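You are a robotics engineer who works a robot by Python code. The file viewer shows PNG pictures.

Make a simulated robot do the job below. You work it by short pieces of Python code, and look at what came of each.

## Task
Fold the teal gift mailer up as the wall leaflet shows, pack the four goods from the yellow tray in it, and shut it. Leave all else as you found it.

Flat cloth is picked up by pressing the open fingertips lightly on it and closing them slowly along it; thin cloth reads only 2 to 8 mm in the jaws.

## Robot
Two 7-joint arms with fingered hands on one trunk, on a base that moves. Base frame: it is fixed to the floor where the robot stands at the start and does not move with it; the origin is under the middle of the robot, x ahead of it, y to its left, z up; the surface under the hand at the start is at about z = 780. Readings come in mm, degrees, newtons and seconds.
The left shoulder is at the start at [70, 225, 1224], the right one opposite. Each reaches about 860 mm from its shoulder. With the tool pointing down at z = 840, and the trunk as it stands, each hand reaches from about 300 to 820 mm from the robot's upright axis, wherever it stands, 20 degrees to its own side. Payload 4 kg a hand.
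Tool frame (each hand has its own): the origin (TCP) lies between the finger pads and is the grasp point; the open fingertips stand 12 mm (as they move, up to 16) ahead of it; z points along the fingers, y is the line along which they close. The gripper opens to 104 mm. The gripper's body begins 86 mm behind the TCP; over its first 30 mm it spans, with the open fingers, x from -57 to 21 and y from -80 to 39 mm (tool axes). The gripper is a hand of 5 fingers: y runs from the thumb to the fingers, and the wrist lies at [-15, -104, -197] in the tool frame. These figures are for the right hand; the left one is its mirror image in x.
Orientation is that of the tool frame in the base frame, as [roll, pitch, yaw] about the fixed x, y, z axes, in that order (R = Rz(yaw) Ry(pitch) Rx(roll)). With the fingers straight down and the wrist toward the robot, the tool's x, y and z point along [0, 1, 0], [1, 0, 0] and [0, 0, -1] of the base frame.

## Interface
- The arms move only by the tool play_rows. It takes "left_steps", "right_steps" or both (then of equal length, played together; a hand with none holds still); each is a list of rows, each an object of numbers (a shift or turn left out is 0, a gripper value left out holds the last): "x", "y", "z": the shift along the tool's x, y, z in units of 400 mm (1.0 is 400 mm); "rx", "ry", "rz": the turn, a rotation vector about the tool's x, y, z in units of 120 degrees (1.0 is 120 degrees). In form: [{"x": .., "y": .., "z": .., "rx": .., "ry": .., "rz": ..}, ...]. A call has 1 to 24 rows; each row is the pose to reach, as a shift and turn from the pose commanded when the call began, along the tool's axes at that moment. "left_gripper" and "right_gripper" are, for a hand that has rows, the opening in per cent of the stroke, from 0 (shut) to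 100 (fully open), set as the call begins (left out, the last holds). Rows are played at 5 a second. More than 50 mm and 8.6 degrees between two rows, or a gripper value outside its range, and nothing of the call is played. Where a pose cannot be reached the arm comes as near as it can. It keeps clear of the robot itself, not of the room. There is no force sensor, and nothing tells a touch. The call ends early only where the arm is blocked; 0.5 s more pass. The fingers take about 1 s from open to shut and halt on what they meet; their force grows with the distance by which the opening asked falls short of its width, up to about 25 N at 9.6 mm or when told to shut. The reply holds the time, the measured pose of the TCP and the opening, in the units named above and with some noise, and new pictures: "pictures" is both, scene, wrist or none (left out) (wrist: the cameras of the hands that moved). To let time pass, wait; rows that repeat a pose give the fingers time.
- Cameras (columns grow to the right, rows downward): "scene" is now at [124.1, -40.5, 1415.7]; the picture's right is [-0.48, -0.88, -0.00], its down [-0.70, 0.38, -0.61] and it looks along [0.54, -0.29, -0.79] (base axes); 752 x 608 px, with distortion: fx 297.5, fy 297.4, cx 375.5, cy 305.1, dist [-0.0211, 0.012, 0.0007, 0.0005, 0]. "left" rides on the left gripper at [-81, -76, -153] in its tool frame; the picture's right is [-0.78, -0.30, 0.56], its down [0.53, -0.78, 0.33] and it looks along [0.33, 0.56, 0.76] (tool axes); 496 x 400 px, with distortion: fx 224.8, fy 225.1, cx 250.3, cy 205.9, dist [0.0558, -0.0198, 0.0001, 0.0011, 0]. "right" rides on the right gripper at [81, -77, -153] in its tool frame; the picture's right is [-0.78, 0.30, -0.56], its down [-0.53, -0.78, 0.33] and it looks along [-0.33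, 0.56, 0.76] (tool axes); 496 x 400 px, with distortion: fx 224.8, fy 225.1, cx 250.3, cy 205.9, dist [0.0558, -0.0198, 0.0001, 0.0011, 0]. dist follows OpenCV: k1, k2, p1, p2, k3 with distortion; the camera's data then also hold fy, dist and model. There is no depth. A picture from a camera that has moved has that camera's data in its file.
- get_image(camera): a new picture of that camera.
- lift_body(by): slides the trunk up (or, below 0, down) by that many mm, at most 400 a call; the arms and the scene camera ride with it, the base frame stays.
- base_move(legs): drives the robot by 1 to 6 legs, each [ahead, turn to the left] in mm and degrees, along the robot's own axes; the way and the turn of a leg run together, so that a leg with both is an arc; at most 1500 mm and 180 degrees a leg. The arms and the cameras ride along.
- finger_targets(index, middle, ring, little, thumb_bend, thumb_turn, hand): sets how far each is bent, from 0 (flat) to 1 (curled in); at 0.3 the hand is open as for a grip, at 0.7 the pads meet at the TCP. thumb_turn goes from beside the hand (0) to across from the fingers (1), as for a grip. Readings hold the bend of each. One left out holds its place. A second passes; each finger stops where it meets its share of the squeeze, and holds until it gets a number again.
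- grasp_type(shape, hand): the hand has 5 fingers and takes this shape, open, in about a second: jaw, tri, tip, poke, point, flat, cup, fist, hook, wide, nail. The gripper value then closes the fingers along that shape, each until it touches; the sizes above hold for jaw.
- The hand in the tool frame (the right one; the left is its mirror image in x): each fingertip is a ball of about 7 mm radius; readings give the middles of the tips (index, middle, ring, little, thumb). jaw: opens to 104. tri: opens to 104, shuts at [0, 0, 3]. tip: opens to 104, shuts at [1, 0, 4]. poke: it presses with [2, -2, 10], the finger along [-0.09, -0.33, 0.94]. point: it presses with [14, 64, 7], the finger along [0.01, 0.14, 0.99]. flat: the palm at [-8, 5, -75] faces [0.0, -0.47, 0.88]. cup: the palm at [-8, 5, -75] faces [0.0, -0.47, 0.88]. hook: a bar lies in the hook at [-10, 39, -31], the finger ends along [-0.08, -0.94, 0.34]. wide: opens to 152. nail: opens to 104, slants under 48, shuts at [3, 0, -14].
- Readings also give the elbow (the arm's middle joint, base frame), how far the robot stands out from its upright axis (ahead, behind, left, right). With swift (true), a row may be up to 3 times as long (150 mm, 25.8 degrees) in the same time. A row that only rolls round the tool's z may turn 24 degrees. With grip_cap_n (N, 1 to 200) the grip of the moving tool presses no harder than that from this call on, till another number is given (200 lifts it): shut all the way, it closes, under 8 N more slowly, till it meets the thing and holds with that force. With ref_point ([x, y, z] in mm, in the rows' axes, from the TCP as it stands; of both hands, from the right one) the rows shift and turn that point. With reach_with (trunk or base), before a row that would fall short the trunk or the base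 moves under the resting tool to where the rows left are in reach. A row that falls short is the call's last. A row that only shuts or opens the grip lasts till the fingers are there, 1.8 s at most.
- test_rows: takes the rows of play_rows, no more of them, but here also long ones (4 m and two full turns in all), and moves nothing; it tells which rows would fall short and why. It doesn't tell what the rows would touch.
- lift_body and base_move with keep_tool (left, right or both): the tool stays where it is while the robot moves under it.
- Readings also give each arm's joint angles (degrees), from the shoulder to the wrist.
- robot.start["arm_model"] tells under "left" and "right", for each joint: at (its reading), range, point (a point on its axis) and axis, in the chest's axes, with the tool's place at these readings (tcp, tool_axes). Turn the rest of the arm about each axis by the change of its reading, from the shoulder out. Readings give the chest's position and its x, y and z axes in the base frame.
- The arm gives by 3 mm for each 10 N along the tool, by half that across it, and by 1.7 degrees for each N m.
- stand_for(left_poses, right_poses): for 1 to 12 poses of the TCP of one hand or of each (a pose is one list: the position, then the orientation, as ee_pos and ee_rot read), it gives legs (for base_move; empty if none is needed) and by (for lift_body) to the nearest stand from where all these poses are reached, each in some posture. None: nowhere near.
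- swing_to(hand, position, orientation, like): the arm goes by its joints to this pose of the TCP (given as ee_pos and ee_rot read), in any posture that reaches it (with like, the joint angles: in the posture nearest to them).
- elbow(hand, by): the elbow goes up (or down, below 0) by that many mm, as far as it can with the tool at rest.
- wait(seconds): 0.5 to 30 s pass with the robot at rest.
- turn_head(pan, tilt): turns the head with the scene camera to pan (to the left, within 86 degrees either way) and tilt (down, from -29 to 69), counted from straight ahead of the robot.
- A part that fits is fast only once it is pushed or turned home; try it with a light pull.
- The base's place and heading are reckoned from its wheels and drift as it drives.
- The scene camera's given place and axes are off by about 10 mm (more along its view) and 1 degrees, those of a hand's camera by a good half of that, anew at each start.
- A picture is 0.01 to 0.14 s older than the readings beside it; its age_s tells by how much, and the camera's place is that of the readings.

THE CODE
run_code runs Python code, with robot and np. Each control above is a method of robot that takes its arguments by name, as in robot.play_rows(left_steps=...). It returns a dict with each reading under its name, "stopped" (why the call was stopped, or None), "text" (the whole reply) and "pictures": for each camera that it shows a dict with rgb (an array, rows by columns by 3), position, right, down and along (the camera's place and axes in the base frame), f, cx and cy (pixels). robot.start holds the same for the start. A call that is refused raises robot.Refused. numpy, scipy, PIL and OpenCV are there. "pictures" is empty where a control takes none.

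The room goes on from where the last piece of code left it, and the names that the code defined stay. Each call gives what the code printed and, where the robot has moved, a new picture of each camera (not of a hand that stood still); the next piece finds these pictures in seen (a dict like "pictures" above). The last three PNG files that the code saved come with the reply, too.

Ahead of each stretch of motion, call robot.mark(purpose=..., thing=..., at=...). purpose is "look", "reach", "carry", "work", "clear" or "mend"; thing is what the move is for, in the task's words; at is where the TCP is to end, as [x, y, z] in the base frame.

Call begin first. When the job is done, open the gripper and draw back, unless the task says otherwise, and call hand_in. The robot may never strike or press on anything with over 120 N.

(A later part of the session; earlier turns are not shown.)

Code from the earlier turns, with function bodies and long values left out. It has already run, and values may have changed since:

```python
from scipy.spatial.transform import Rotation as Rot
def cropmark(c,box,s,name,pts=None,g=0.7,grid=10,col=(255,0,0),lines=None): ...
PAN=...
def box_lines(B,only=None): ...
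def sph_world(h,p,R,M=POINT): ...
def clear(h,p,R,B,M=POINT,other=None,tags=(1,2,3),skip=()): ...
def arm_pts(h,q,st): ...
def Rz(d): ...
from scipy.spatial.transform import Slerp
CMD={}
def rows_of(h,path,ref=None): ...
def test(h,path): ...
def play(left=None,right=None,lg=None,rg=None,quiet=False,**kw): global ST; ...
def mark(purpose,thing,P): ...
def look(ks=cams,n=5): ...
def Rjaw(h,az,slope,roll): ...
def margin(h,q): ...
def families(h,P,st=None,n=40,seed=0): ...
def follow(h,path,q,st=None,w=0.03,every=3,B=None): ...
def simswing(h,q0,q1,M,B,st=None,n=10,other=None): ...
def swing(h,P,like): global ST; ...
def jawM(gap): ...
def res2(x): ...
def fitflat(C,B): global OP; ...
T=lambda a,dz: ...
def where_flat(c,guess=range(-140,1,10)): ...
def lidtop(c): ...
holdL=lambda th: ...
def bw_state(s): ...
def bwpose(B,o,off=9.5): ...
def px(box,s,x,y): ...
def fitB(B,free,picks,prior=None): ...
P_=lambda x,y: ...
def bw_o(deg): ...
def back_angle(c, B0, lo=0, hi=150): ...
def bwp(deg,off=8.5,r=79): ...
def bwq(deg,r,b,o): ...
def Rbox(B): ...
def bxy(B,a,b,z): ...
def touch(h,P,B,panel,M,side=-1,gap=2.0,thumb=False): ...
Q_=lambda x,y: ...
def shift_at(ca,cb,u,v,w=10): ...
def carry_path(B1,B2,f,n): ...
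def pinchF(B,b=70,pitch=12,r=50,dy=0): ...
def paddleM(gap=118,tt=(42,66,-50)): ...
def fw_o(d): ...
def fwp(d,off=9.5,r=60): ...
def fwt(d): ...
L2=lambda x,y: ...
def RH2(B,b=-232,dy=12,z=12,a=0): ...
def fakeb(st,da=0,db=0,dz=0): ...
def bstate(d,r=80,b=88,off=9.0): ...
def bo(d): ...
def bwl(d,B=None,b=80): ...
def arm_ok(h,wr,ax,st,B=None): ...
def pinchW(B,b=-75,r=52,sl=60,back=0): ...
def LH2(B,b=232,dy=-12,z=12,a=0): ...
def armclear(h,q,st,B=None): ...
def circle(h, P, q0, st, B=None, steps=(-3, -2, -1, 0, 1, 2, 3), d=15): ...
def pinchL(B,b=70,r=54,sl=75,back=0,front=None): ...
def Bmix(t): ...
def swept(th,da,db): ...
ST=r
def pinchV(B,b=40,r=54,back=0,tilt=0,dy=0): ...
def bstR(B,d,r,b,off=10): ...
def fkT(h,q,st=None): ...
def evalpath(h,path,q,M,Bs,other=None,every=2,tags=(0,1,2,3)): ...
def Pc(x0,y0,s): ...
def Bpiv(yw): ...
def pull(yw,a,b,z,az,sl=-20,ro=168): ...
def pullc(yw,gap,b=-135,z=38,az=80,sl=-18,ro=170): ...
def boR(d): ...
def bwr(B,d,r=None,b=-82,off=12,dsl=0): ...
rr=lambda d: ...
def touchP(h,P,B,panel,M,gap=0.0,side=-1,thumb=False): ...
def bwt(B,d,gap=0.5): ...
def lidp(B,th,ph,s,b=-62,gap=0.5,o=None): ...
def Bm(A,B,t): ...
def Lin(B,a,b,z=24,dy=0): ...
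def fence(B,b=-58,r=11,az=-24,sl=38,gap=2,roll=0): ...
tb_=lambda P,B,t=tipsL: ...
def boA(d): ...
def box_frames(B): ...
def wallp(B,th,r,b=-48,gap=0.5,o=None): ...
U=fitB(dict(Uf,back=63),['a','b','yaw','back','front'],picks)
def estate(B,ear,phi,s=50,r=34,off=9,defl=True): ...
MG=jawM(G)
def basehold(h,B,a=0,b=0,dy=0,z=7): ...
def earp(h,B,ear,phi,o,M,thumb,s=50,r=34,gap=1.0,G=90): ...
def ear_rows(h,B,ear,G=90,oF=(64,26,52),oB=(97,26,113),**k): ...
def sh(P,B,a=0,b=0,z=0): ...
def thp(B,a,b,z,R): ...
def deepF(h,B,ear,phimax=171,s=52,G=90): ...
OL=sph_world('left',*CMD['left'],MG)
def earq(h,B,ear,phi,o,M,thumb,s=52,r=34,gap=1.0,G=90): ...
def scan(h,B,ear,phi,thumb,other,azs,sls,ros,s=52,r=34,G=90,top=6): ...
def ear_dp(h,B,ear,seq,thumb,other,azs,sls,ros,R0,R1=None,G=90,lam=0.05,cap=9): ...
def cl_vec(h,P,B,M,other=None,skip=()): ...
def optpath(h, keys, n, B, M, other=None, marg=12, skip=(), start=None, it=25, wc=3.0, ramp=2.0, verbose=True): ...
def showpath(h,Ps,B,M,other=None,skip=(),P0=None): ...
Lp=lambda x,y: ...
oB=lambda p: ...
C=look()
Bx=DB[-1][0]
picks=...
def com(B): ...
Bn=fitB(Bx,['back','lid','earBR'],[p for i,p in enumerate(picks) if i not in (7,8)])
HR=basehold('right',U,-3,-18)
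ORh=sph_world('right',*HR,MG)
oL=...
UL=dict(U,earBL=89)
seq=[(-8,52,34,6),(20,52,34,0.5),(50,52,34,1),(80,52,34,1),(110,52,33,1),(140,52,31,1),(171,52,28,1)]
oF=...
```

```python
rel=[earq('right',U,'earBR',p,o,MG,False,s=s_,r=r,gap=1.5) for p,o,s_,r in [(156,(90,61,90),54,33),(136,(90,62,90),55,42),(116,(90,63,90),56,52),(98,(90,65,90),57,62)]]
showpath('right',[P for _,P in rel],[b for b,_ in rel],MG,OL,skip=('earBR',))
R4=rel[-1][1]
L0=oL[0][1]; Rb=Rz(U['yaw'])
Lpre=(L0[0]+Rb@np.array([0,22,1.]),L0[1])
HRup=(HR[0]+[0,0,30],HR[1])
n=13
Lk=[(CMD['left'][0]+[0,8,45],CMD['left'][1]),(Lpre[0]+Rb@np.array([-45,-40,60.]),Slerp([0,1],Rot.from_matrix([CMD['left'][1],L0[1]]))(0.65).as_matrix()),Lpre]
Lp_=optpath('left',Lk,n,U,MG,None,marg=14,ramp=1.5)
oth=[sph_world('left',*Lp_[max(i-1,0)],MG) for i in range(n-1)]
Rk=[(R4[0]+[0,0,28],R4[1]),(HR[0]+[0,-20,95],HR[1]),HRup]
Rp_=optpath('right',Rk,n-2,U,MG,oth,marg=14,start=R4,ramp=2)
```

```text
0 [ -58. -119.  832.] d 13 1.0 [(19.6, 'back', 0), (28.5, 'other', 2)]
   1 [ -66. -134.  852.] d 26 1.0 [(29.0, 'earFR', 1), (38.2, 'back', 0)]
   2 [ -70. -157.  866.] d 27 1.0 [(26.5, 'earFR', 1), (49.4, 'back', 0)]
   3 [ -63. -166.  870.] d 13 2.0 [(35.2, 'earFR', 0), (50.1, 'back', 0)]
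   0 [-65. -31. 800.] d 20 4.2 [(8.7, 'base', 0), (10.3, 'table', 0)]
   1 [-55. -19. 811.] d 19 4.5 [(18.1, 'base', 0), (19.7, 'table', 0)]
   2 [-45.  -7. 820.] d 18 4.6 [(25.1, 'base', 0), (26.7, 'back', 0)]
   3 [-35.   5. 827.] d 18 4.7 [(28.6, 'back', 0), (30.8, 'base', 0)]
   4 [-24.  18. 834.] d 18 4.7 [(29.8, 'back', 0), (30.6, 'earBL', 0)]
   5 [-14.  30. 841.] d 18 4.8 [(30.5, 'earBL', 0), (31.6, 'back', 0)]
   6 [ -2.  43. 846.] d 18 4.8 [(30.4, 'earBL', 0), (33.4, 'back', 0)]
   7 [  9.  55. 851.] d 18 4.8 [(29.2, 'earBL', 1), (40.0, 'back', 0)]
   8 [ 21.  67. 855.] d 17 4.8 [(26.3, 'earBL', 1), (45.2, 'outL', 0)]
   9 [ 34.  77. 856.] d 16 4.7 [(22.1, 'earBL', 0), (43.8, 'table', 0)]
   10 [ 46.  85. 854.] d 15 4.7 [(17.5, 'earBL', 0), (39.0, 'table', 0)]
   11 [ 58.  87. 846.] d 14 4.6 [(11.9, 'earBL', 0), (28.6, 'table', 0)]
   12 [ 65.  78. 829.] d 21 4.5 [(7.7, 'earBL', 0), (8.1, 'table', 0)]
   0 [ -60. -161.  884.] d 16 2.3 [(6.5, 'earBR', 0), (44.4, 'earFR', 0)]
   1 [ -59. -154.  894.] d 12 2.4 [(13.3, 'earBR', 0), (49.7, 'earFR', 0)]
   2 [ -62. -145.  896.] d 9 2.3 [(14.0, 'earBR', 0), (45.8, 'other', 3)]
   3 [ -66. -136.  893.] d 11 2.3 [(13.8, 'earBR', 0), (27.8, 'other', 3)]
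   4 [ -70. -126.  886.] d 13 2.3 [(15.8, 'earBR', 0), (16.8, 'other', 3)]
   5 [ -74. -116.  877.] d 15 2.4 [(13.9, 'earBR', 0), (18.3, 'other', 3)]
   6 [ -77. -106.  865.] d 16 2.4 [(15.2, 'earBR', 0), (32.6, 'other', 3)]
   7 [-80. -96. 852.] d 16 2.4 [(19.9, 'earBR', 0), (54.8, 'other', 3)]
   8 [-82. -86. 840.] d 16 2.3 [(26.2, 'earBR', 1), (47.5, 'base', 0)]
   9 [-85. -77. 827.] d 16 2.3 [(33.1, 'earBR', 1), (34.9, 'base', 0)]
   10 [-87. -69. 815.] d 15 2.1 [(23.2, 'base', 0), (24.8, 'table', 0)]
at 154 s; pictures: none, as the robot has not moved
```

```python
Lup=(CMD['left'][0]+[0,0,24],CMD['left'][1])
Lpre=(L0[0]+Rb@np.array([0,27,5.]),L0[1])
Lk=[(Lpre[0]+Rb@np.array([-45,-30,50.]),Slerp([0,1],Rot.from_matrix([CMD['left'][1],L0[1]]))(0.65).as_matrix()),Lpre]
Lp_=[Lup]+optpath('left',Lk,10,U,MG,None,marg=20,ramp=1.0,start=Lup)
oth=[sph_world('left',*Lp_[i],MG) for i in range(9)]
Rk=[(R4[0]+[0,0,28],R4[1]),(HR[0]+[0,-25,95],HR[1]),(HR[0]+[0,0,24],HR[1])]
Rp_=optpath('right',Rk,9,U,MG,oth,marg=20,start=R4,ramp=1.5)+[(HR[0]+[0,0,7],HR[1]),HR]
PL=[CMD['left']]*4+Lp_; PR=[P for _,P in rel]+Rp_
print(len(PL),len(PR))
follow('left',Lp_,np.array(ST['left_joint angles'])); follow('right',PR,np.array(ST['right_joint angles']))
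print(test('left',PL)); print(test('right',PR))
```

```text
0 [-59. -26. 816.] d 23 5.4 [(25.1, 'base', 0), (26.7, 'table', 0)]
   1 [-43.  -8. 824.] d 24 5.8 [(29.5, 'back', 0), (30.2, 'base', 0)]
   2 [-27.  10. 831.] d 25 6.0 [(28.7, 'back', 0), (30.9, 'earBL', 0)]
   3 [-11.  28. 838.] d 25 6.2 [(27.6, 'earBL', 0), (28.2, 'back', 0)]
   4 [  6.  46. 845.] d 25 6.2 [(26.1, 'earBL', 0), (30.7, 'back', 0)]
   5 [ 22.  62. 851.] d 24 6.2 [(23.7, 'earBL', 0), (41.1, 'dustL', 0)]
   6 [ 37.  77. 855.] d 22 6.2 [(19.9, 'earBL', 0), (44.9, 'dustL', 0)]
   7 [ 51.  88. 854.] d 18 6.2 [(19.8, 'earBL', 0), (41.2, 'table', 0)]
   8 [ 62.  91. 848.] d 13 6.1 [(18.2, 'earBL', 0), (31.1, 'table', 0)]
   9 [ 67.  83. 833.] d 18 5.9 [(9.5, 'earBL', 0), (12.1, 'table', 0)]
   0 [ -59. -160.  890.] d 21 3.1 [(12.3, 'earBR', 0), (48.2, 'earFR', 0)]
   1 [ -59. -151.  900.] d 14 3.0 [(19.3, 'earBR', 0), (51.8, 'other', 3)]
   2 [ -62. -139.  900.] d 13 2.9 [(19.9, 'earBR', 0), (33.1, 'other', 3)]
   3 [ -68. -126.  893.] d 16 2.9 [(20.5, 'earBR', 0), (22.8, 'other', 3)]
   4 [ -73. -113.  881.] d 19 2.9 [(19.7, 'earBR', 0), (31.6, 'other', 3)]
   5 [ -77. -101.  865.] d 21 2.8 [(20.3, 'earBR', 0), (54.0, 'earFR', 1)]
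   6 [-81. -89. 846.] d 22 2.8 [(25.2, 'earBR', 0), (54.0, 'base', 0)]
   7 [-84. -79. 827.] d 22 2.7 [(31.8, 'earBR', 1), (35.2, 'base', 0)]
   8 [-87. -69. 809.] d 21 2.5 [(17.2, 'base', 0), (18.8, 'table', 0)]
15 15
   0 [ 15.  22. -41. 112.   8. -74.  31.] err 0.0 elbow [-383.  225.  926.] (58, 'torso')
   3 [ 20.  25. -30. 106.  25. -74.  35.] err 0.0 elbow [-359.  245.  944.] (70, 'torso')
   6 [ 26.  28. -22.  94.  40. -75.  38.] err 0.0 elbow [-330.  259.  965.] (74, 'handle')
   9 [ 32.  27. -19.  77.  51. -75.  41.] err 0.0 elbow [-301.  256.  982.] (75, 'handle')
   10 [ 33.  25. -19.  72.  53. -73.  42.] err 0.0 elbow [-296.  246.  981.] (82, 'torso')
   0 [ 31.  27. -65. 111.   3. -70.  98.] err 0.0 elbow [-323. -472.  968.] (78, 'torso')
   3 [ 33.  33. -61. 119.  10. -77.  93.] err 0.0 elbow [-324. -504.  988.] (91, 'torso')
   6 [ 40.  24. -64. 118.   9. -93.  89.] err 0.0 elbow [-281. -457.  992.] (81, 'torso')
   9 [  41.   15.  -71.  109.    4. -100.   89.] err 0.0 elbow [-268. -402.  982.] (64, 'torso')
   12 [  39.    6.  -76.   96.    0. -100.   89.] err 0.0 elbow [-272. -351.  970.] (44, 'torso')
   14 [ 37.   5. -76.  92.  -2. -97.  89.] err 0.0 elbow [-281. -349.  962.] (41, 'torso')
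every row is in reach
right hand would fall short: row 13, 14, 15 (row 13: the arm would meet the other arm; short by 18.0 mm and 2.0 degrees; the last pose is in reach with the trunk moved by -100.0 mm; with reach_with the robot looks for a place from which the rows are in reach)
at 154 s; pictures: scene
```

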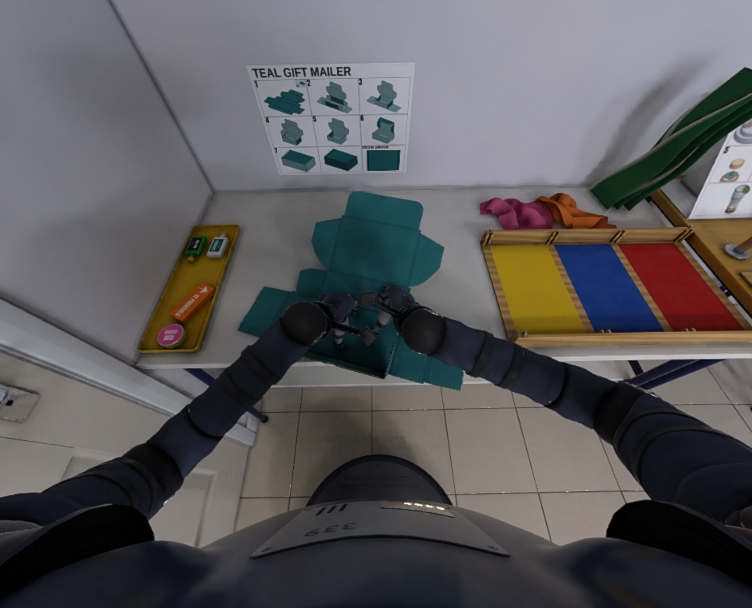

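```python
def test2(PL,PR):
    r=robot.test_rows(left_steps=rows_of('left',PL),right_steps=rows_of('right',PR)); return r['text'].split('\nleft fingertips')[0][:700]
HR=basehold('right',U,-3,-26,dy=14); ORh=sph_world('right',*HR,MG)
print(clear('right',*HR,dict(U,back=90,front=90),MG,tags=(0,1,2,3),skip=('base','table')))
for Bx,P in oL[-2:]+oF[-2:]: print(clear('left',*P,Bx,MG,other=ORh,tags=(0,1,2,3),skip=tuple(PAN)))
Rk=[(R4[0]+[0,0,28],R4[1]),(HR[0]+[0,-25,95],HR[1]),(HR[0]+[0,0,24],HR[1])]
Rp_=optpath('right',Rk,9,U,MG,oth,marg=20,start=R4,ramp=1.5)+[(HR[0]+[0,0,7],HR[1]),HR]
PR=[P for _,P in rel]+Rp_
print(test2(PL,PR))
```

```text
[(8.1, 'back', 1), (10.8, 'front', 2), (21.8, 'lid', 1)]
[(25.3, 'other', 0), (34.2, 'table', 0), (227.4, 'tray', 1)]
[(15.7, 'table', 0), (27.3, 'other', 0), (192.0, 'tray', 2)]
[(41.0, 'table', 0), (48.3, 'other', 0), (108.3, 'tray', 2)]
[(22.0, 'other', 0), (26.6, 'table', 0), (102.7, 'tray', 2)]
   0 [ -57. -161.  889.] d 20 3.6 [(12.2, 'earBR', 0), (48.7, 'earFR', 0)]
   1 [ -55. -152.  898.] d 13 3.6 [(19.4, 'earBR', 0), (49.2, 'other', 3)]
   2 [ -57. -140.  897.] d 12 3.5 [(21.0, 'earBR', 0), (30.2, 'other', 3)]
   3 [ -61. -127.  890.] d 15 3.4 [(22.3, 'earBR', 0), (22.9, 'other', 3)]
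   4 [ -66. -114.  879.] d 18 3.3 [(19.6, 'earBR', 0), (38.0, 'other', 3)]
   5 [ -71. -103.  863.] d 20 3.1 [(23.4, 'earBR', 0), (46.4, 'earFR', 1)]
   6 [-78. -93. 845.] d 21 2.9 [(29.7, 'earBR', 1), (49.5, 'earFR', 1)]
   7 [-84. -85. 827.] d 21 2.8 [(34.4, 'base', 0), (35.5, 'earBR', 1)]
   8 [-89. -77. 809.] d 20 2.6 [(17.2, 'base', 0), (18.8, 'table', 0)]
every row is in reach
at 154 s; pictures: scene
```

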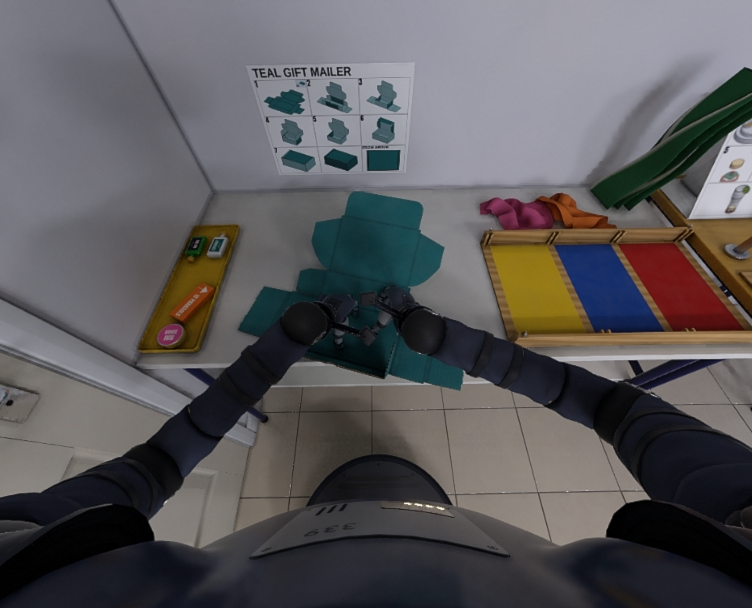

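```python
mark('reach','back left ear of the mailer (right hand holds the base)',PL[-1])
play(left=PL,right=PR)
C=look()
cropmark(C['scene'],(200,190,500,410),3.4,'s.png',lines=box_lines(U),grid=0)
cropmark(C['right'],(0,0,496,400),2.0,'r.png',lines=box_lines(U),grid=0)
cropmark(C['left'],(0,0,496,400),2.0,'l.png',lines=box_lines(U),grid=0)
```

```text
stopped: None t 157.5 chest z 1222.1
  left tcp [ 65.4  83.  833.6] off [-1.2  0.5  0.9] 0.3 deg w 74.1 idx [106.2  85.2 813.4] thumb [ 25.2  71.1 851.5] elbow [-299.  220.  964.] 
     q [31.1, 19.9, -10.5, 73.4, 46.1, -77.9, 38.5] bend [0.41, 0.41, 0.4, 0.41, 0.42, 0.99]
  right tcp [-87.4 -75.5 794.4] off [1.9 1.  9.1] 0.9 deg w 74.9 idx [-42.9 -71.1 790.9] thumb [-135.9  -74.1  791.8] elbow [-262. -391.  984.] 
     q [41.6, 12.4, -80.3, 99.3, 5.1, -88.7, 82.1] bend [0.41, 0.41, 0.41, 0.42, 0.42, 0.99]
at 157 s; pictures: scene, right, left, s.png, r.png, l.png
```

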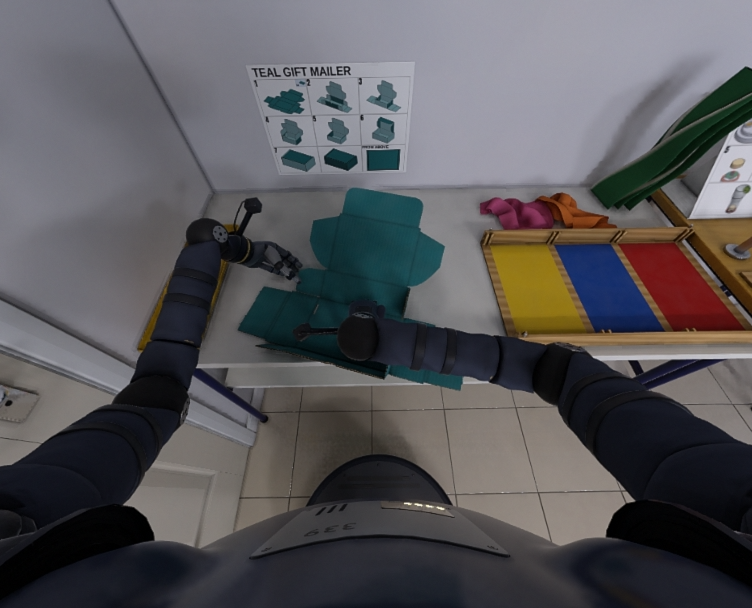

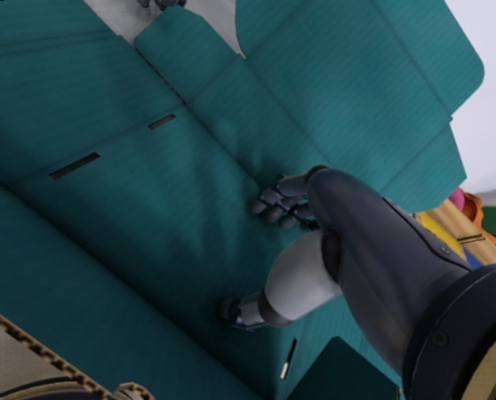

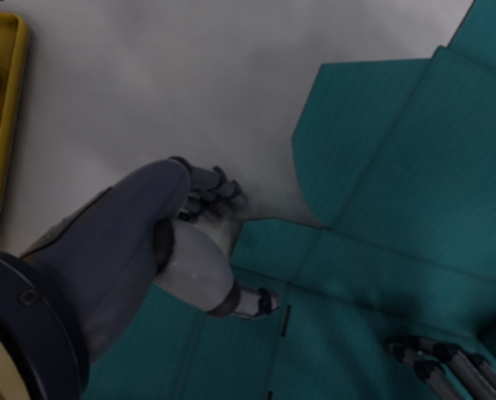

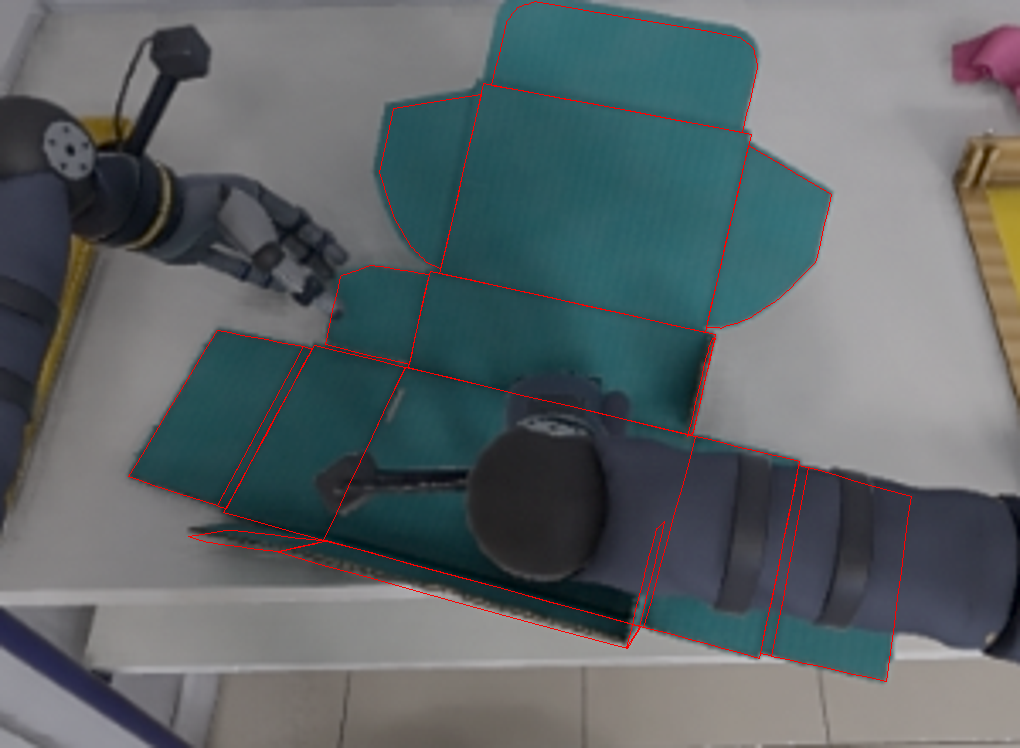

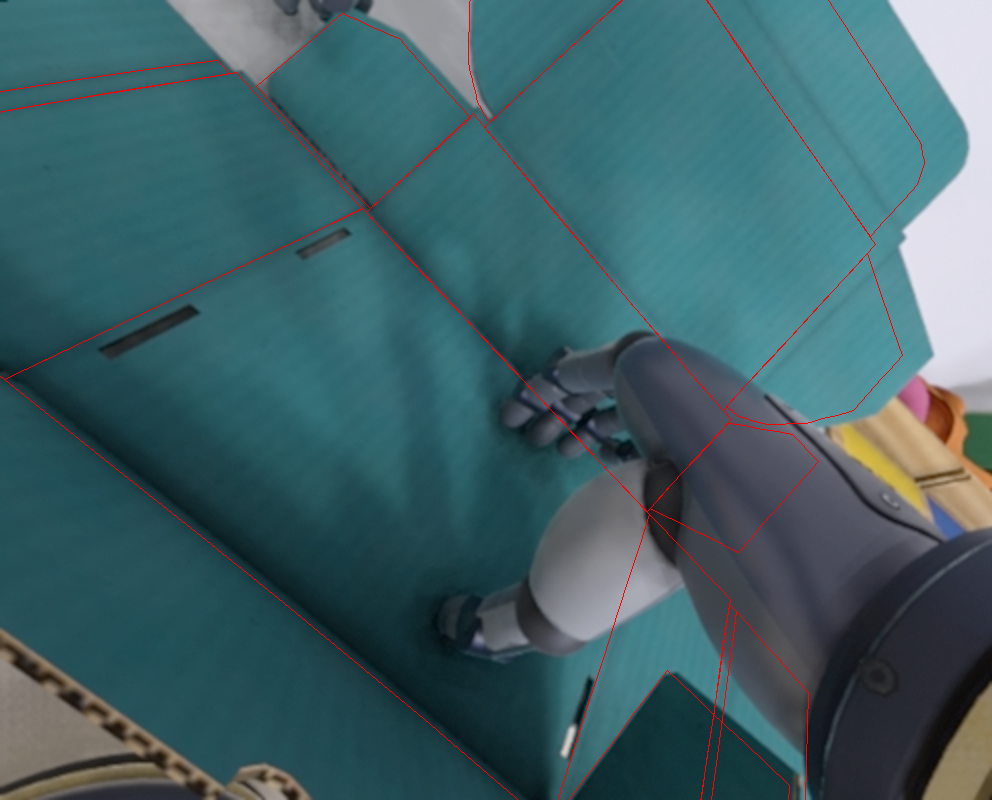

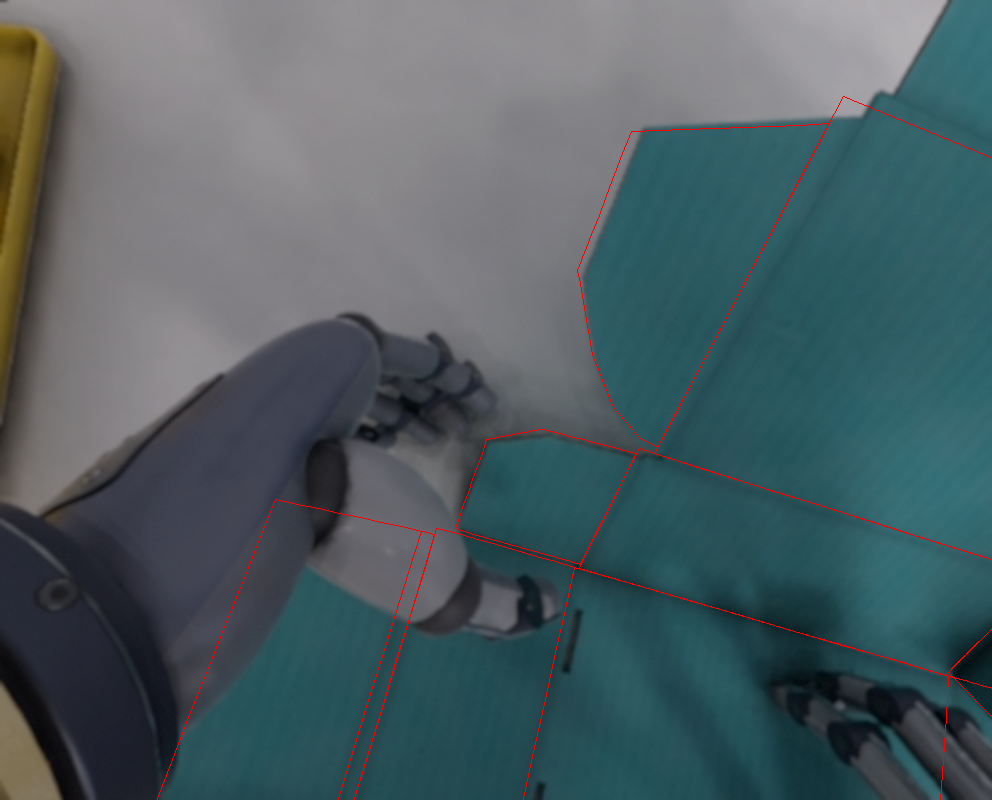

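```python
picks=[(C['right'],'dustR',(265,-168),Lp(933,356)),(C['right'],'lid',(296.5,-102.5),Lp(906,237)),(C['right'],'earBL',(131,180),Lp(349,10)),(C['right'],'earBL',(77,180),Lp(270,88)),(C['right'],'earBL',(144.5,157),Lp(403,35)),
       (C['left'],'dustL',(215,168),Lp(584,276)),(C['left'],'dustL',(265,168),Lp(643,128)),(C['left'],'lid',(296.5,102.5),Lp(880,92)),(C['left'],'earBL',(131,180),Lp(487,441)),(C['left'],'earBL',(144.5,157),Lp(548,435)),(C['left'],'earBL',(77,180),Lp(458,526))]
Bn=fitB(U,['back','lid','earBL'],picks)
U.update(back=Bn['back'],lid=Bn['lid'])
oB=lambda p:(np.interp(p,[120,171],[90,80]),45,np.interp(p,[110,171],[130,102]))
DL=[earq('left',U,'earBL',p,oB(p),MG,False,s=s_,r=r,gap=g_) for p,s_,r,g_ in [(0,57,53,3),(18,56,50,0.5),(38,54,44,1),(58,52,38,1),(78,52,34,1),(98,52,32,1),(117,53,30,1),(134,53,29,1),(149,54,28,1),(161,54,27,1),(171,54,27,1)]]
path=[P for _,P in DL]
showpath('left',path,[b for b,_ in DL],MG,ORh,skip=('earBL',))
print([clear('left',*P,b,MG,tags=(1,2,3))[0] for b,P in DL])
print(test('left',path))
```

```text
{'a': -78.8, 'b': -52.6, 'yaw': -17.1, 'back': 42.0, 'front': 59.0, 'earFR': 90, 'earFL': -8.0, 'earBR': 89, 'lid': -6.4, 'earBL': -5.3} res [1.8 0.7 2.8 4.9 2.9 1.  1.4 3.4 0.4 2.1 2.7]
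   0 [ 55.  57. 833.] d 28 0.0 [(12.7, 'table', 0), (28.5, 'outL', 0)]
   1 [ 40.  61. 846.] d 20 0.0 [(25.7, 'table', 0), (28.8, 'outL', 0)]
   2 [ 24.  61. 854.] d 17 0.0 [(32.3, 'outL', 0), (32.7, 'rimL', 0)]
   3 [  9.  55. 860.] d 18 0.0 [(37.6, 'outL', 0), (39.0, 'rimL', 0)]
   4 [ -6.  46. 866.] d 18 0.0 [(42.7, 'back', 0), (43.8, 'outL', 0)]
   5 [-17.  31. 870.] d 19 0.0 [(45.9, 'back', 0), (47.7, 'outL', 0)]
   6 [-26.  15. 868.] d 19 3.2 [(44.2, 'back', 1), (46.9, 'base', 0)]
   7 [-31.  -1. 860.] d 18 6.2 [(38.1, 'back', 1), (39.3, 'other', 0)]
   8 [-31. -14. 848.] d 18 5.2 [(27.9, 'back', 1), (27.9, 'other', 0)]
   9 [-29. -23. 836.] d 15 4.2 [(16.4, 'back', 1), (20.8, 'base', 0)]
   10 [-26. -27. 828.] d 10 3.5 [(7.7, 'back', 1), (14.2, 'base', 0)]
[(6.4, 'earBL', 1), (3.3, 'earBL', 1), (4.5, 'earBL', 1), (7.6, 'earBL', 1), (10.1, 'earBL', 1), (11.5, 'earBL', 1), (11.5, 'earBL', 1), (10.8, 'earBL', 1), (7.3, 'earBL', 1), (3.0, 'earBL', 1), (2.0, 'earBL', 1)]
every row is in reach
at 157 s; pictures: scene
```

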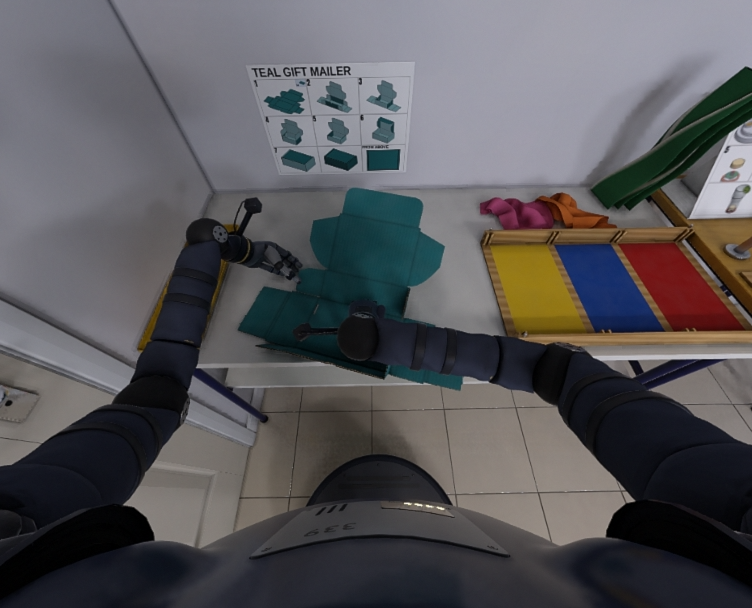

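```python
U.update(back=39.0,lid=-2)
DL=[earq('left',dict(U,back=bk),'earBL',p,oB(p),MG,False,s=s_,r=r,gap=g_) for p,s_,r,g_,bk in [(-2,57,53,3,38),(18,55,50,0.5,41),(38,53,44,1,43),(58,52,38,1,43),(78,52,34,1,43),(98,52,32,1,43),(117,53,30,1,42),(134,53,29,1,41),(149,53,28,1,40),(161,53,27,1,39),(171,53,27,1,39)]]
path=[P for _,P in DL]
print([clear('left',*P,b,MG,other=ORh,tags=(0,1,2,3),skip=('earBL',))[0] for b,P in DL])
mark('work','back left ear of the mailer',path[-1])
play(left=path)
C=look(); Bx=DL[-1][0]
cropmark(C['right'],(0,0,496,400),2.0,'r.png',lines=box_lines(Bx),grid=0)
cropmark(C['left'],(0,0,496,400),2.0,'l.png',lines=box_lines(Bx),grid=0)
```

```text
[(8.0, 'table', 0), (24.7, 'table', 0), (32.2, 'outL', 0), (37.7, 'outL', 0), (42.5, 'back', 0), (45.6, 'back', 0), (44.2, 'back', 1), (38.1, 'back', 1), (27.4, 'back', 1), (15.9, 'back', 1), (7.7, 'back', 0)]
stopped: None t 160.2 chest z 1223.3
  left tcp [-26.  -26.3 828.9] off [-2.1 -0.   1.4] 0.7 deg w 74.3 idx [ 18.  -31.9 824.3] thumb [-71.1 -30.5 832.9] elbow [-407.  205.  915.] 
     q [9.1, 16.9, -14.1, 100.4, 42.9, -61.2, 34.7] bend [0.41, 0.41, 0.42, 0.41, 0.42, 0.99]
at 160 s; pictures: scene, left, r.png, l.png
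```

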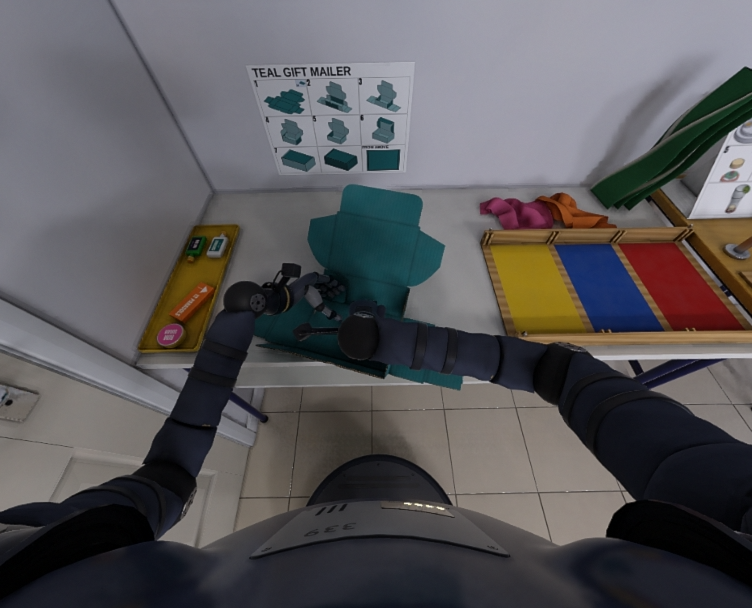

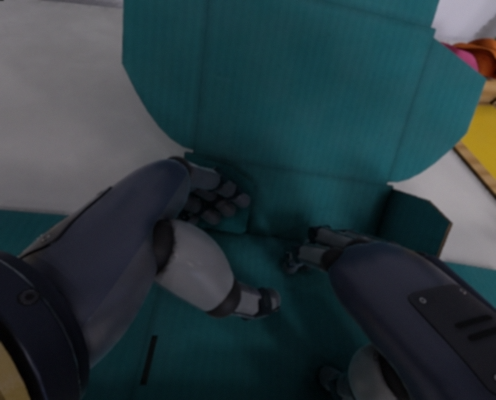

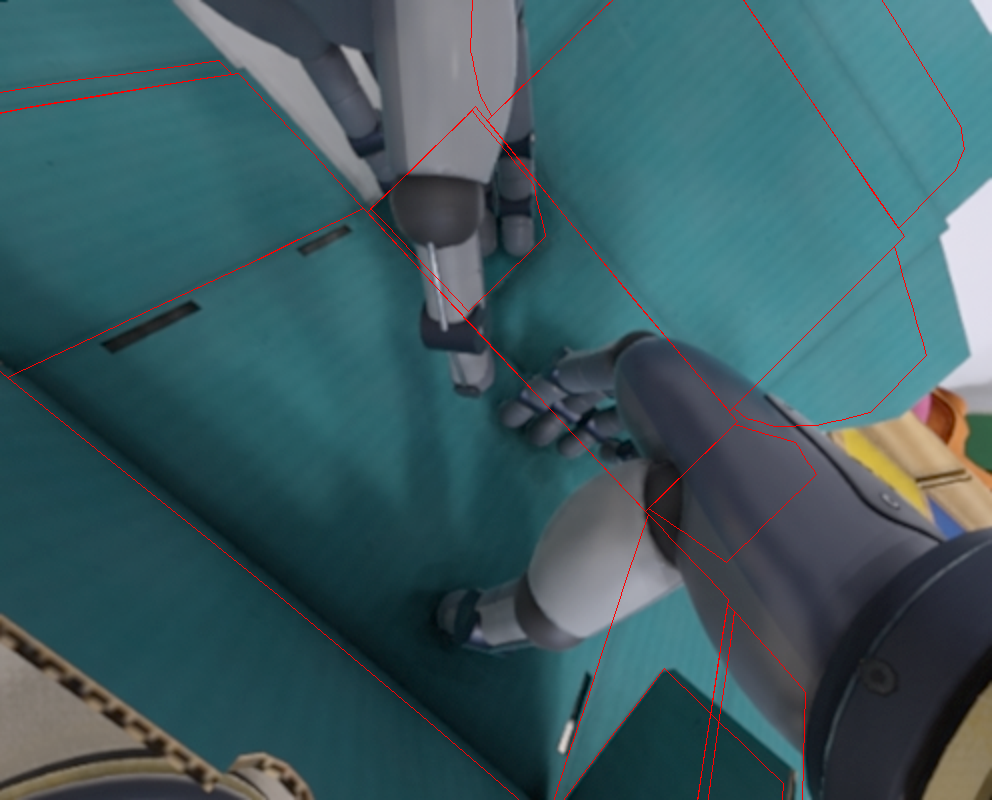

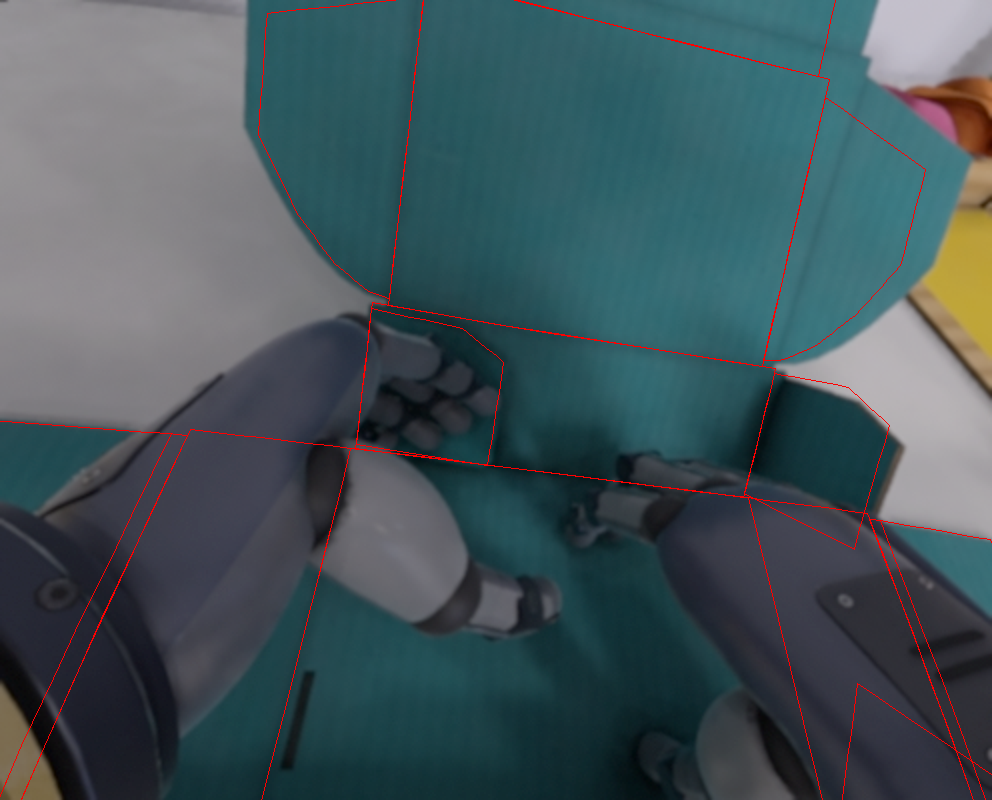

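```python
picks=[(C['right'],'dustR',(265,-168),Lp(970,356)),(C['right'],'lid',(296.5,-102.5),Lp(950,226)),(C['left'],'dustR',(265,-168),Lp(972,157)),(C['left'],'dustR',(215,-168),Lp(935,265)),(C['left'],'lid',(296.5,-102.5),Lp(870,57)),
       (C['left'],'dustL',(215,168),Lp(245,125)),(C['left'],'earBR',(131,-180),Lp(902,444)),(C['left'],'earBR',(144.5,-157),Lp(859,400)),(C['left'],'back',(149.7,-110.5),Lp(786,373)),(C['left'],'earBL',(77,180),Lp(490,463)),(C['left'],'earBL',(131,180),Lp(505,365))]
Bn=fitB(Bx,['back','lid','earBL','earBR'],picks)
U.update(back=Bn['back'],lid=Bn['lid'],earBL=92,earBR=Bn['earBR'])
rel=[earq('left',U,'earBL',p,o,MG,False,s=s_,r=r,gap=1.5) for p,o,s_,r in [(155,(80,45,100),54,31),(136,(78,45,98),55,39),(116,(76,45,94),56,47),(97,(74,45,89),56,53)]]
showpath('left',[P for _,P in rel],[b for b,_ in rel],MG,ORh,skip=('earBL',))
print([clear('left',*P,b,MG,tags=(1,2,3))[0] for b,P in rel])
oFf=lambda p:(np.interp(p,[0,110,171],[60,62,88]),np.interp(p,[0,171],[42,42]),np.interp(p,[0,110,171],[52,52,60]))
DFL=[earq('left',U,'earFL',p,oFf(p),MG,True,s=s_,r=r,gap=g_) for p,s_,r,g_ in [(-8,53,35,7),(14,52,35,0.5),(35,52,34,1),(56,52,34,1),(77,52,34,1),(97,52,33,1),(116,52,32,1),(133,52,31,1),(148,52,30,1),(161,52,29,1),(172,52,28,1)]]
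showpath('left',[P for _,P in DFL],[b for b,_ in DFL],MG,ORh,skip=('earFL',))
print([clear('left',*P,b,MG,tags=(1,2,3))[0] for b,P in DFL])
F0=DFL[0][1]
mid=optpath('left',[(rel[-1][1][0]+Rb@np.array([-10,30,10.]),rel[-1][1][1]),(F0[0]+Rb@np.array([-25,15,60.]),F0[1]),F0],9,U,MG,ORh,marg=14,start=rel[-1][1],ramp=1.5)
```

```text
{'a': -78.8, 'b': -52.6, 'yaw': -17.1, 'back': 44.7, 'front': 59.0, 'earFR': 90, 'earFL': -8.0, 'earBR': 87.7, 'lid': -1.0, 'earBL': 176.5} res [2.1 0.3 1.7 3.3 3.4 2.4 1.4 0.8 1.3 1.  0.4]
   0 [-32. -16. 840.] d 18 2.0 [(21.3, 'back', 1), (27.1, 'base', 0)]
   1 [-34.  -1. 856.] d 22 1.5 [(37.8, 'back', 1), (44.2, 'base', 0)]
   2 [-29.  20. 866.] d 24 2.9 [(47.5, 'back', 0), (52.7, 'lid', 1)]
   3 [-19.  42. 868.] d 24 3.9 [(51.9, 'back', 0), (55.2, 'dustL', 1)]
[(4.7, 'earBL', 1), (11.6, 'earBL', 1), (13.3, 'earBL', 1), (14.7, 'earBL', 1)]
   0 [-101.  126.  820.] d 171 39.0 [(11.3, 'table', 0), (33.7, 'outL', 0)]
   1 [-78. 122. 833.] d 27 0.3 [(25.0, 'table', 0), (26.9, 'outL', 0)]
   2 [-64. 112. 842.] d 19 0.4 [(32.0, 'outL', 0), (33.6, 'table', 0)]
   3 [-54.  98. 850.] d 19 0.4 [(40.2, 'outL', 0), (41.8, 'table', 0)]
   4 [-50.  79. 856.] d 20 0.4 [(30.7, 'earBL', 0), (43.9, 'front', 1)]
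   5 [-51.  61. 857.] d 19 0.4 [(17.2, 'earBL', 0), (39.6, 'front', 1)]
   6 [-58.  43. 855.] d 19 2.3 [(6.3, 'earBL', 0), (35.9, 'front', 1)]
   7 [-67.  27. 850.] d 19 6.0 [(0.9, 'earBL', 0), (31.1, 'front', 1)]
   8 [-78.  16. 844.] d 17 5.3 [(0.5, 'earBL', 1), (23.7, 'front', 1)]
   9 [-88.   8. 837.] d 14 4.6 [(5.0, 'earBL', 1), (15.3, 'front', 1)]
   10 [-98.   4. 831.] d 12 3.5 [(7.0, 'front', 1), (8.1, 'earBL', 1)]
[(6.3, 'earFL', 1), (6.6, 'earFL', 1), (10.4, 'earFL', 1), (12.2, 'earFL', 1), (12.3, 'earFL', 1), (10.9, 'earFL', 1), (8.9, 'earFL', 1), (5.2, 'earBL', 1), (0.5, 'earBL', 1), (4.0, 'earFL', 1), (2.1, 'earFL', 1)]
   0 [-40.  54. 870.] d 24 2.7 [(9.4, 'earBL', 0), (64.0, 'earFL', 1)]
   1 [-62.  67. 872.] d 26 2.9 [(30.0, 'earBL', 0), (43.7, 'front', 1)]
   2 [-84.  80. 873.] d 25 3.0 [(25.8, 'front', 0), (26.2, 'earFL', 0)]
   3 [-104.   92.  873.] d 23 3.2 [(14.0, 'earFL', 0), (14.0, 'front', 0)]
   4 [-119.  104.  869.] d 19 3.3 [(13.2, 'earFL', 0), (18.1, 'front', 0)]
   5 [-126.  112.  858.] d 15 3.5 [(13.5, 'earFL', 0), (25.9, 'front', 0)]
   6 [-124.  118.  845.] d 15 3.7 [(13.8, 'earFL', 0), (34.6, 'front', 0)]
   7 [-115.  123.  831.] d 17 3.6 [(13.5, 'earFL', 0), (24.8, 'table', 0)]
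   8 [-101.  126.  820.] d 18 3.4 [(6.3, 'earFL', 1), (11.3, 'table', 0)]
at 160 s; pictures: none, as the robot has not moved
```

```python
seq=[(-8,53,35,7),(25,52,34,0.5),(55,52,34,1),(85,52,34,1),(110,52,33,1),(133,52,31,1),(153,52,30,1),(172,52,28,1)]
oF=ear_dp('left',dict(U,back=47),'earFL',seq,True,ORh,range(50,106,5),range(20,51,5),range(30,71,5),rel[-1][1][1],Rjaw('left',U['yaw']-78,15,65),G=90,lam=0.06,cap=12)
```

```text
cost 9.8
   (-8, 53, 35, 7) (70, 40, 40) other 11.3 ear 4.2 arm 31 [-109.  116.  825.]
   (25, 52, 34, 0.5) (70, 40, 40) other 28.2 ear 8.3 arm 33 [-78. 107. 843.]
   (55, 52, 34, 1) (70, 40, 40) other 37.9 ear 13.6 arm 36 [-63.  89. 856.]
   (85, 52, 34, 1) (70, 40, 40) other 20.9 ear 14.5 arm 39 [-58.  63. 863.]
   (110, 52, 33, 1) (70, 40, 40) other 15.5 ear 12.2 arm 42 [-63.  40. 863.]
   (133, 52, 31, 1) (80, 45, 45) other 12.8 ear 10.1 arm 39 [-75.  17. 853.]
   (153, 52, 30, 1) (85, 45, 50) other 15.9 ear 6.8 arm 43 [-88.   6. 844.]
   (172, 52, 28, 1) (95, 45, 60) other 8.8 ear 4.2 arm 39 [-101.   -0.  830.]
at 160 s; pictures: none, as the robot has not moved
```

```python
oFf=lambda p:(np.interp(p,[0,105,133,153,172],[68,70,80,86,94]),np.interp(p,[0,105,140],[40,40,45]),np.interp(p,[0,105,133,153,172],[42,40,45,50,58]))
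DFL=[earq('left',U,'earFL',p,oFf(p),MG,True,s=s_,r=r,gap=g_) for p,s_,r,g_ in [(-8,53,35,7),(14,52,35,0.5),(35,52,34,1),(56,52,34,1),(77,52,34,1),(97,52,33,1),(116,52,32,1),(133,52,31,1),(148,52,30,1),(161,52,29,1),(171,52,28,1)]]
F0=DFL[0][1]
mid=optpath('left',[(rel[-1][1][0]+Rb@np.array([-10,30,10.]),rel[-1][1][1]),(F0[0]+Rb@np.array([-25,15,60.]),F0[1]),F0],9,U,MG,ORh,marg=17,start=rel[-1][1],ramp=1.2)
path=[P for _,P in rel]+mid
follow('left',path+[P for _,P in DFL[1:]],np.array(ST['left_joint angles']),w=0.0)
print(test('left',path+[P for _,P in DFL[1:]]))
```

```text
0 [-42.  56. 873.] d 28 4.2 [(13.8, 'earBL', 0), (63.0, 'earFL', 1)]
   1 [-65.  69. 877.] d 27 4.5 [(34.7, 'earBL', 0), (43.9, 'front', 1)]
   2 [-88.  82. 879.] d 25 4.6 [(25.9, 'front', 0), (26.6, 'earFL', 0)]
   3 [-107.   93.  878.] d 23 4.8 [(16.8, 'earFL', 0), (18.1, 'front', 0)]
   4 [-123.  103.  873.] d 19 4.9 [(16.3, 'earFL', 0), (23.1, 'front', 0)]
   5 [-132.  110.  862.] d 15 5.1 [(16.6, 'earFL', 0), (30.6, 'front', 0)]
   6 [-131.  115.  849.] d 15 5.2 [(16.9, 'earFL', 0), (38.6, 'front', 0)]
   7 [-123.  117.  835.] d 16 5.2 [(16.5, 'earFL', 1), (24.5, 'table', 0)]
   8 [-107.  118.  825.] d 19 4.9 [(4.7, 'earFL', 1), (11.3, 'table', 0)]
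   0 [  8.  19. -13. 102.  46. -62.  33.] err 0.0 elbow [-411.  218.  916.] (50, 'torso')
   3 [  7.  25.  -7. 103.  58. -58.  22.] err 0.0 elbow [-418.  254.  929.] (65, 'torso')
   6 [ -7.  32.   2. 110.  79. -53.  -1.] err 0.0 elbow [-492.  294.  945.] (55, 'handle')
   9 [-16.  31.   9. 105.  99. -57. -33.] err 0.0 elbow [-532.  291.  949.] (51, 'handle')
   12 [ -6.  27.   8.  87. 109. -68. -60.] err 0.0 elbow [-487.  268.  930.] (49, 'tray')
   15 [  3.  27.   3.  86. 106. -67. -55.] err 0.0 elbow [-442.  264.  930.] (58, 'tray')
   18 [  5.  25.  -4.  90. 101. -64. -50.] err 0.0 elbow [-431.  252.  926.] (63, 'torso')
   21 [  7.  26. -11.  90.  96. -67. -43.] err 0.0 elbow [-418.  256.  930.] (66, 'torso')
   22 [  8.  26. -13.  89.  95. -69. -41.] err 0.0 elbow [-415.  257.  931.] (67, 'torso')
every row is in reach
at 160 s; pictures: scene
```

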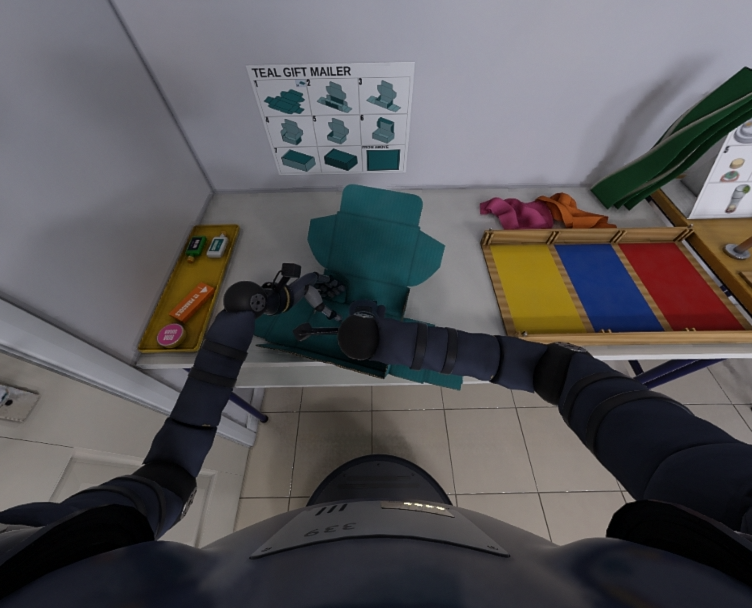

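```python
mark('reach','front left ear of the mailer',path[-1])
play(left=path)
C=look()
cropmark(C['scene'],(200,190,500,410),3.4,'s.png',lines=box_lines(U),grid=0)
cropmark(C['right'],(0,0,496,400),2.0,'r.png',lines=box_lines(U),grid=0)
cropmark(C['left'],(0,0,496,400),2.0,'l.png',lines=box_lines(U),grid=0)
```

```text
stopped: None t 164.0 chest z 1223.3
  left tcp [-107.8  117.5  825. ] off [-0.5 -0.   0.3] 0.3 deg w 74.4 idx [-81.   93.  850.8] thumb [-139.7  133.9  796.9] elbow [-486.  265.  925.] 
     q [-6.0, 26.5, 8.6, 86.8, 108.3, -69.0, -60.2] bend [0.41, 0.41, 0.41, 0.41, 0.42, 0.99]
at 164 s; pictures: scene, left, s.png, r.png, l.png
```

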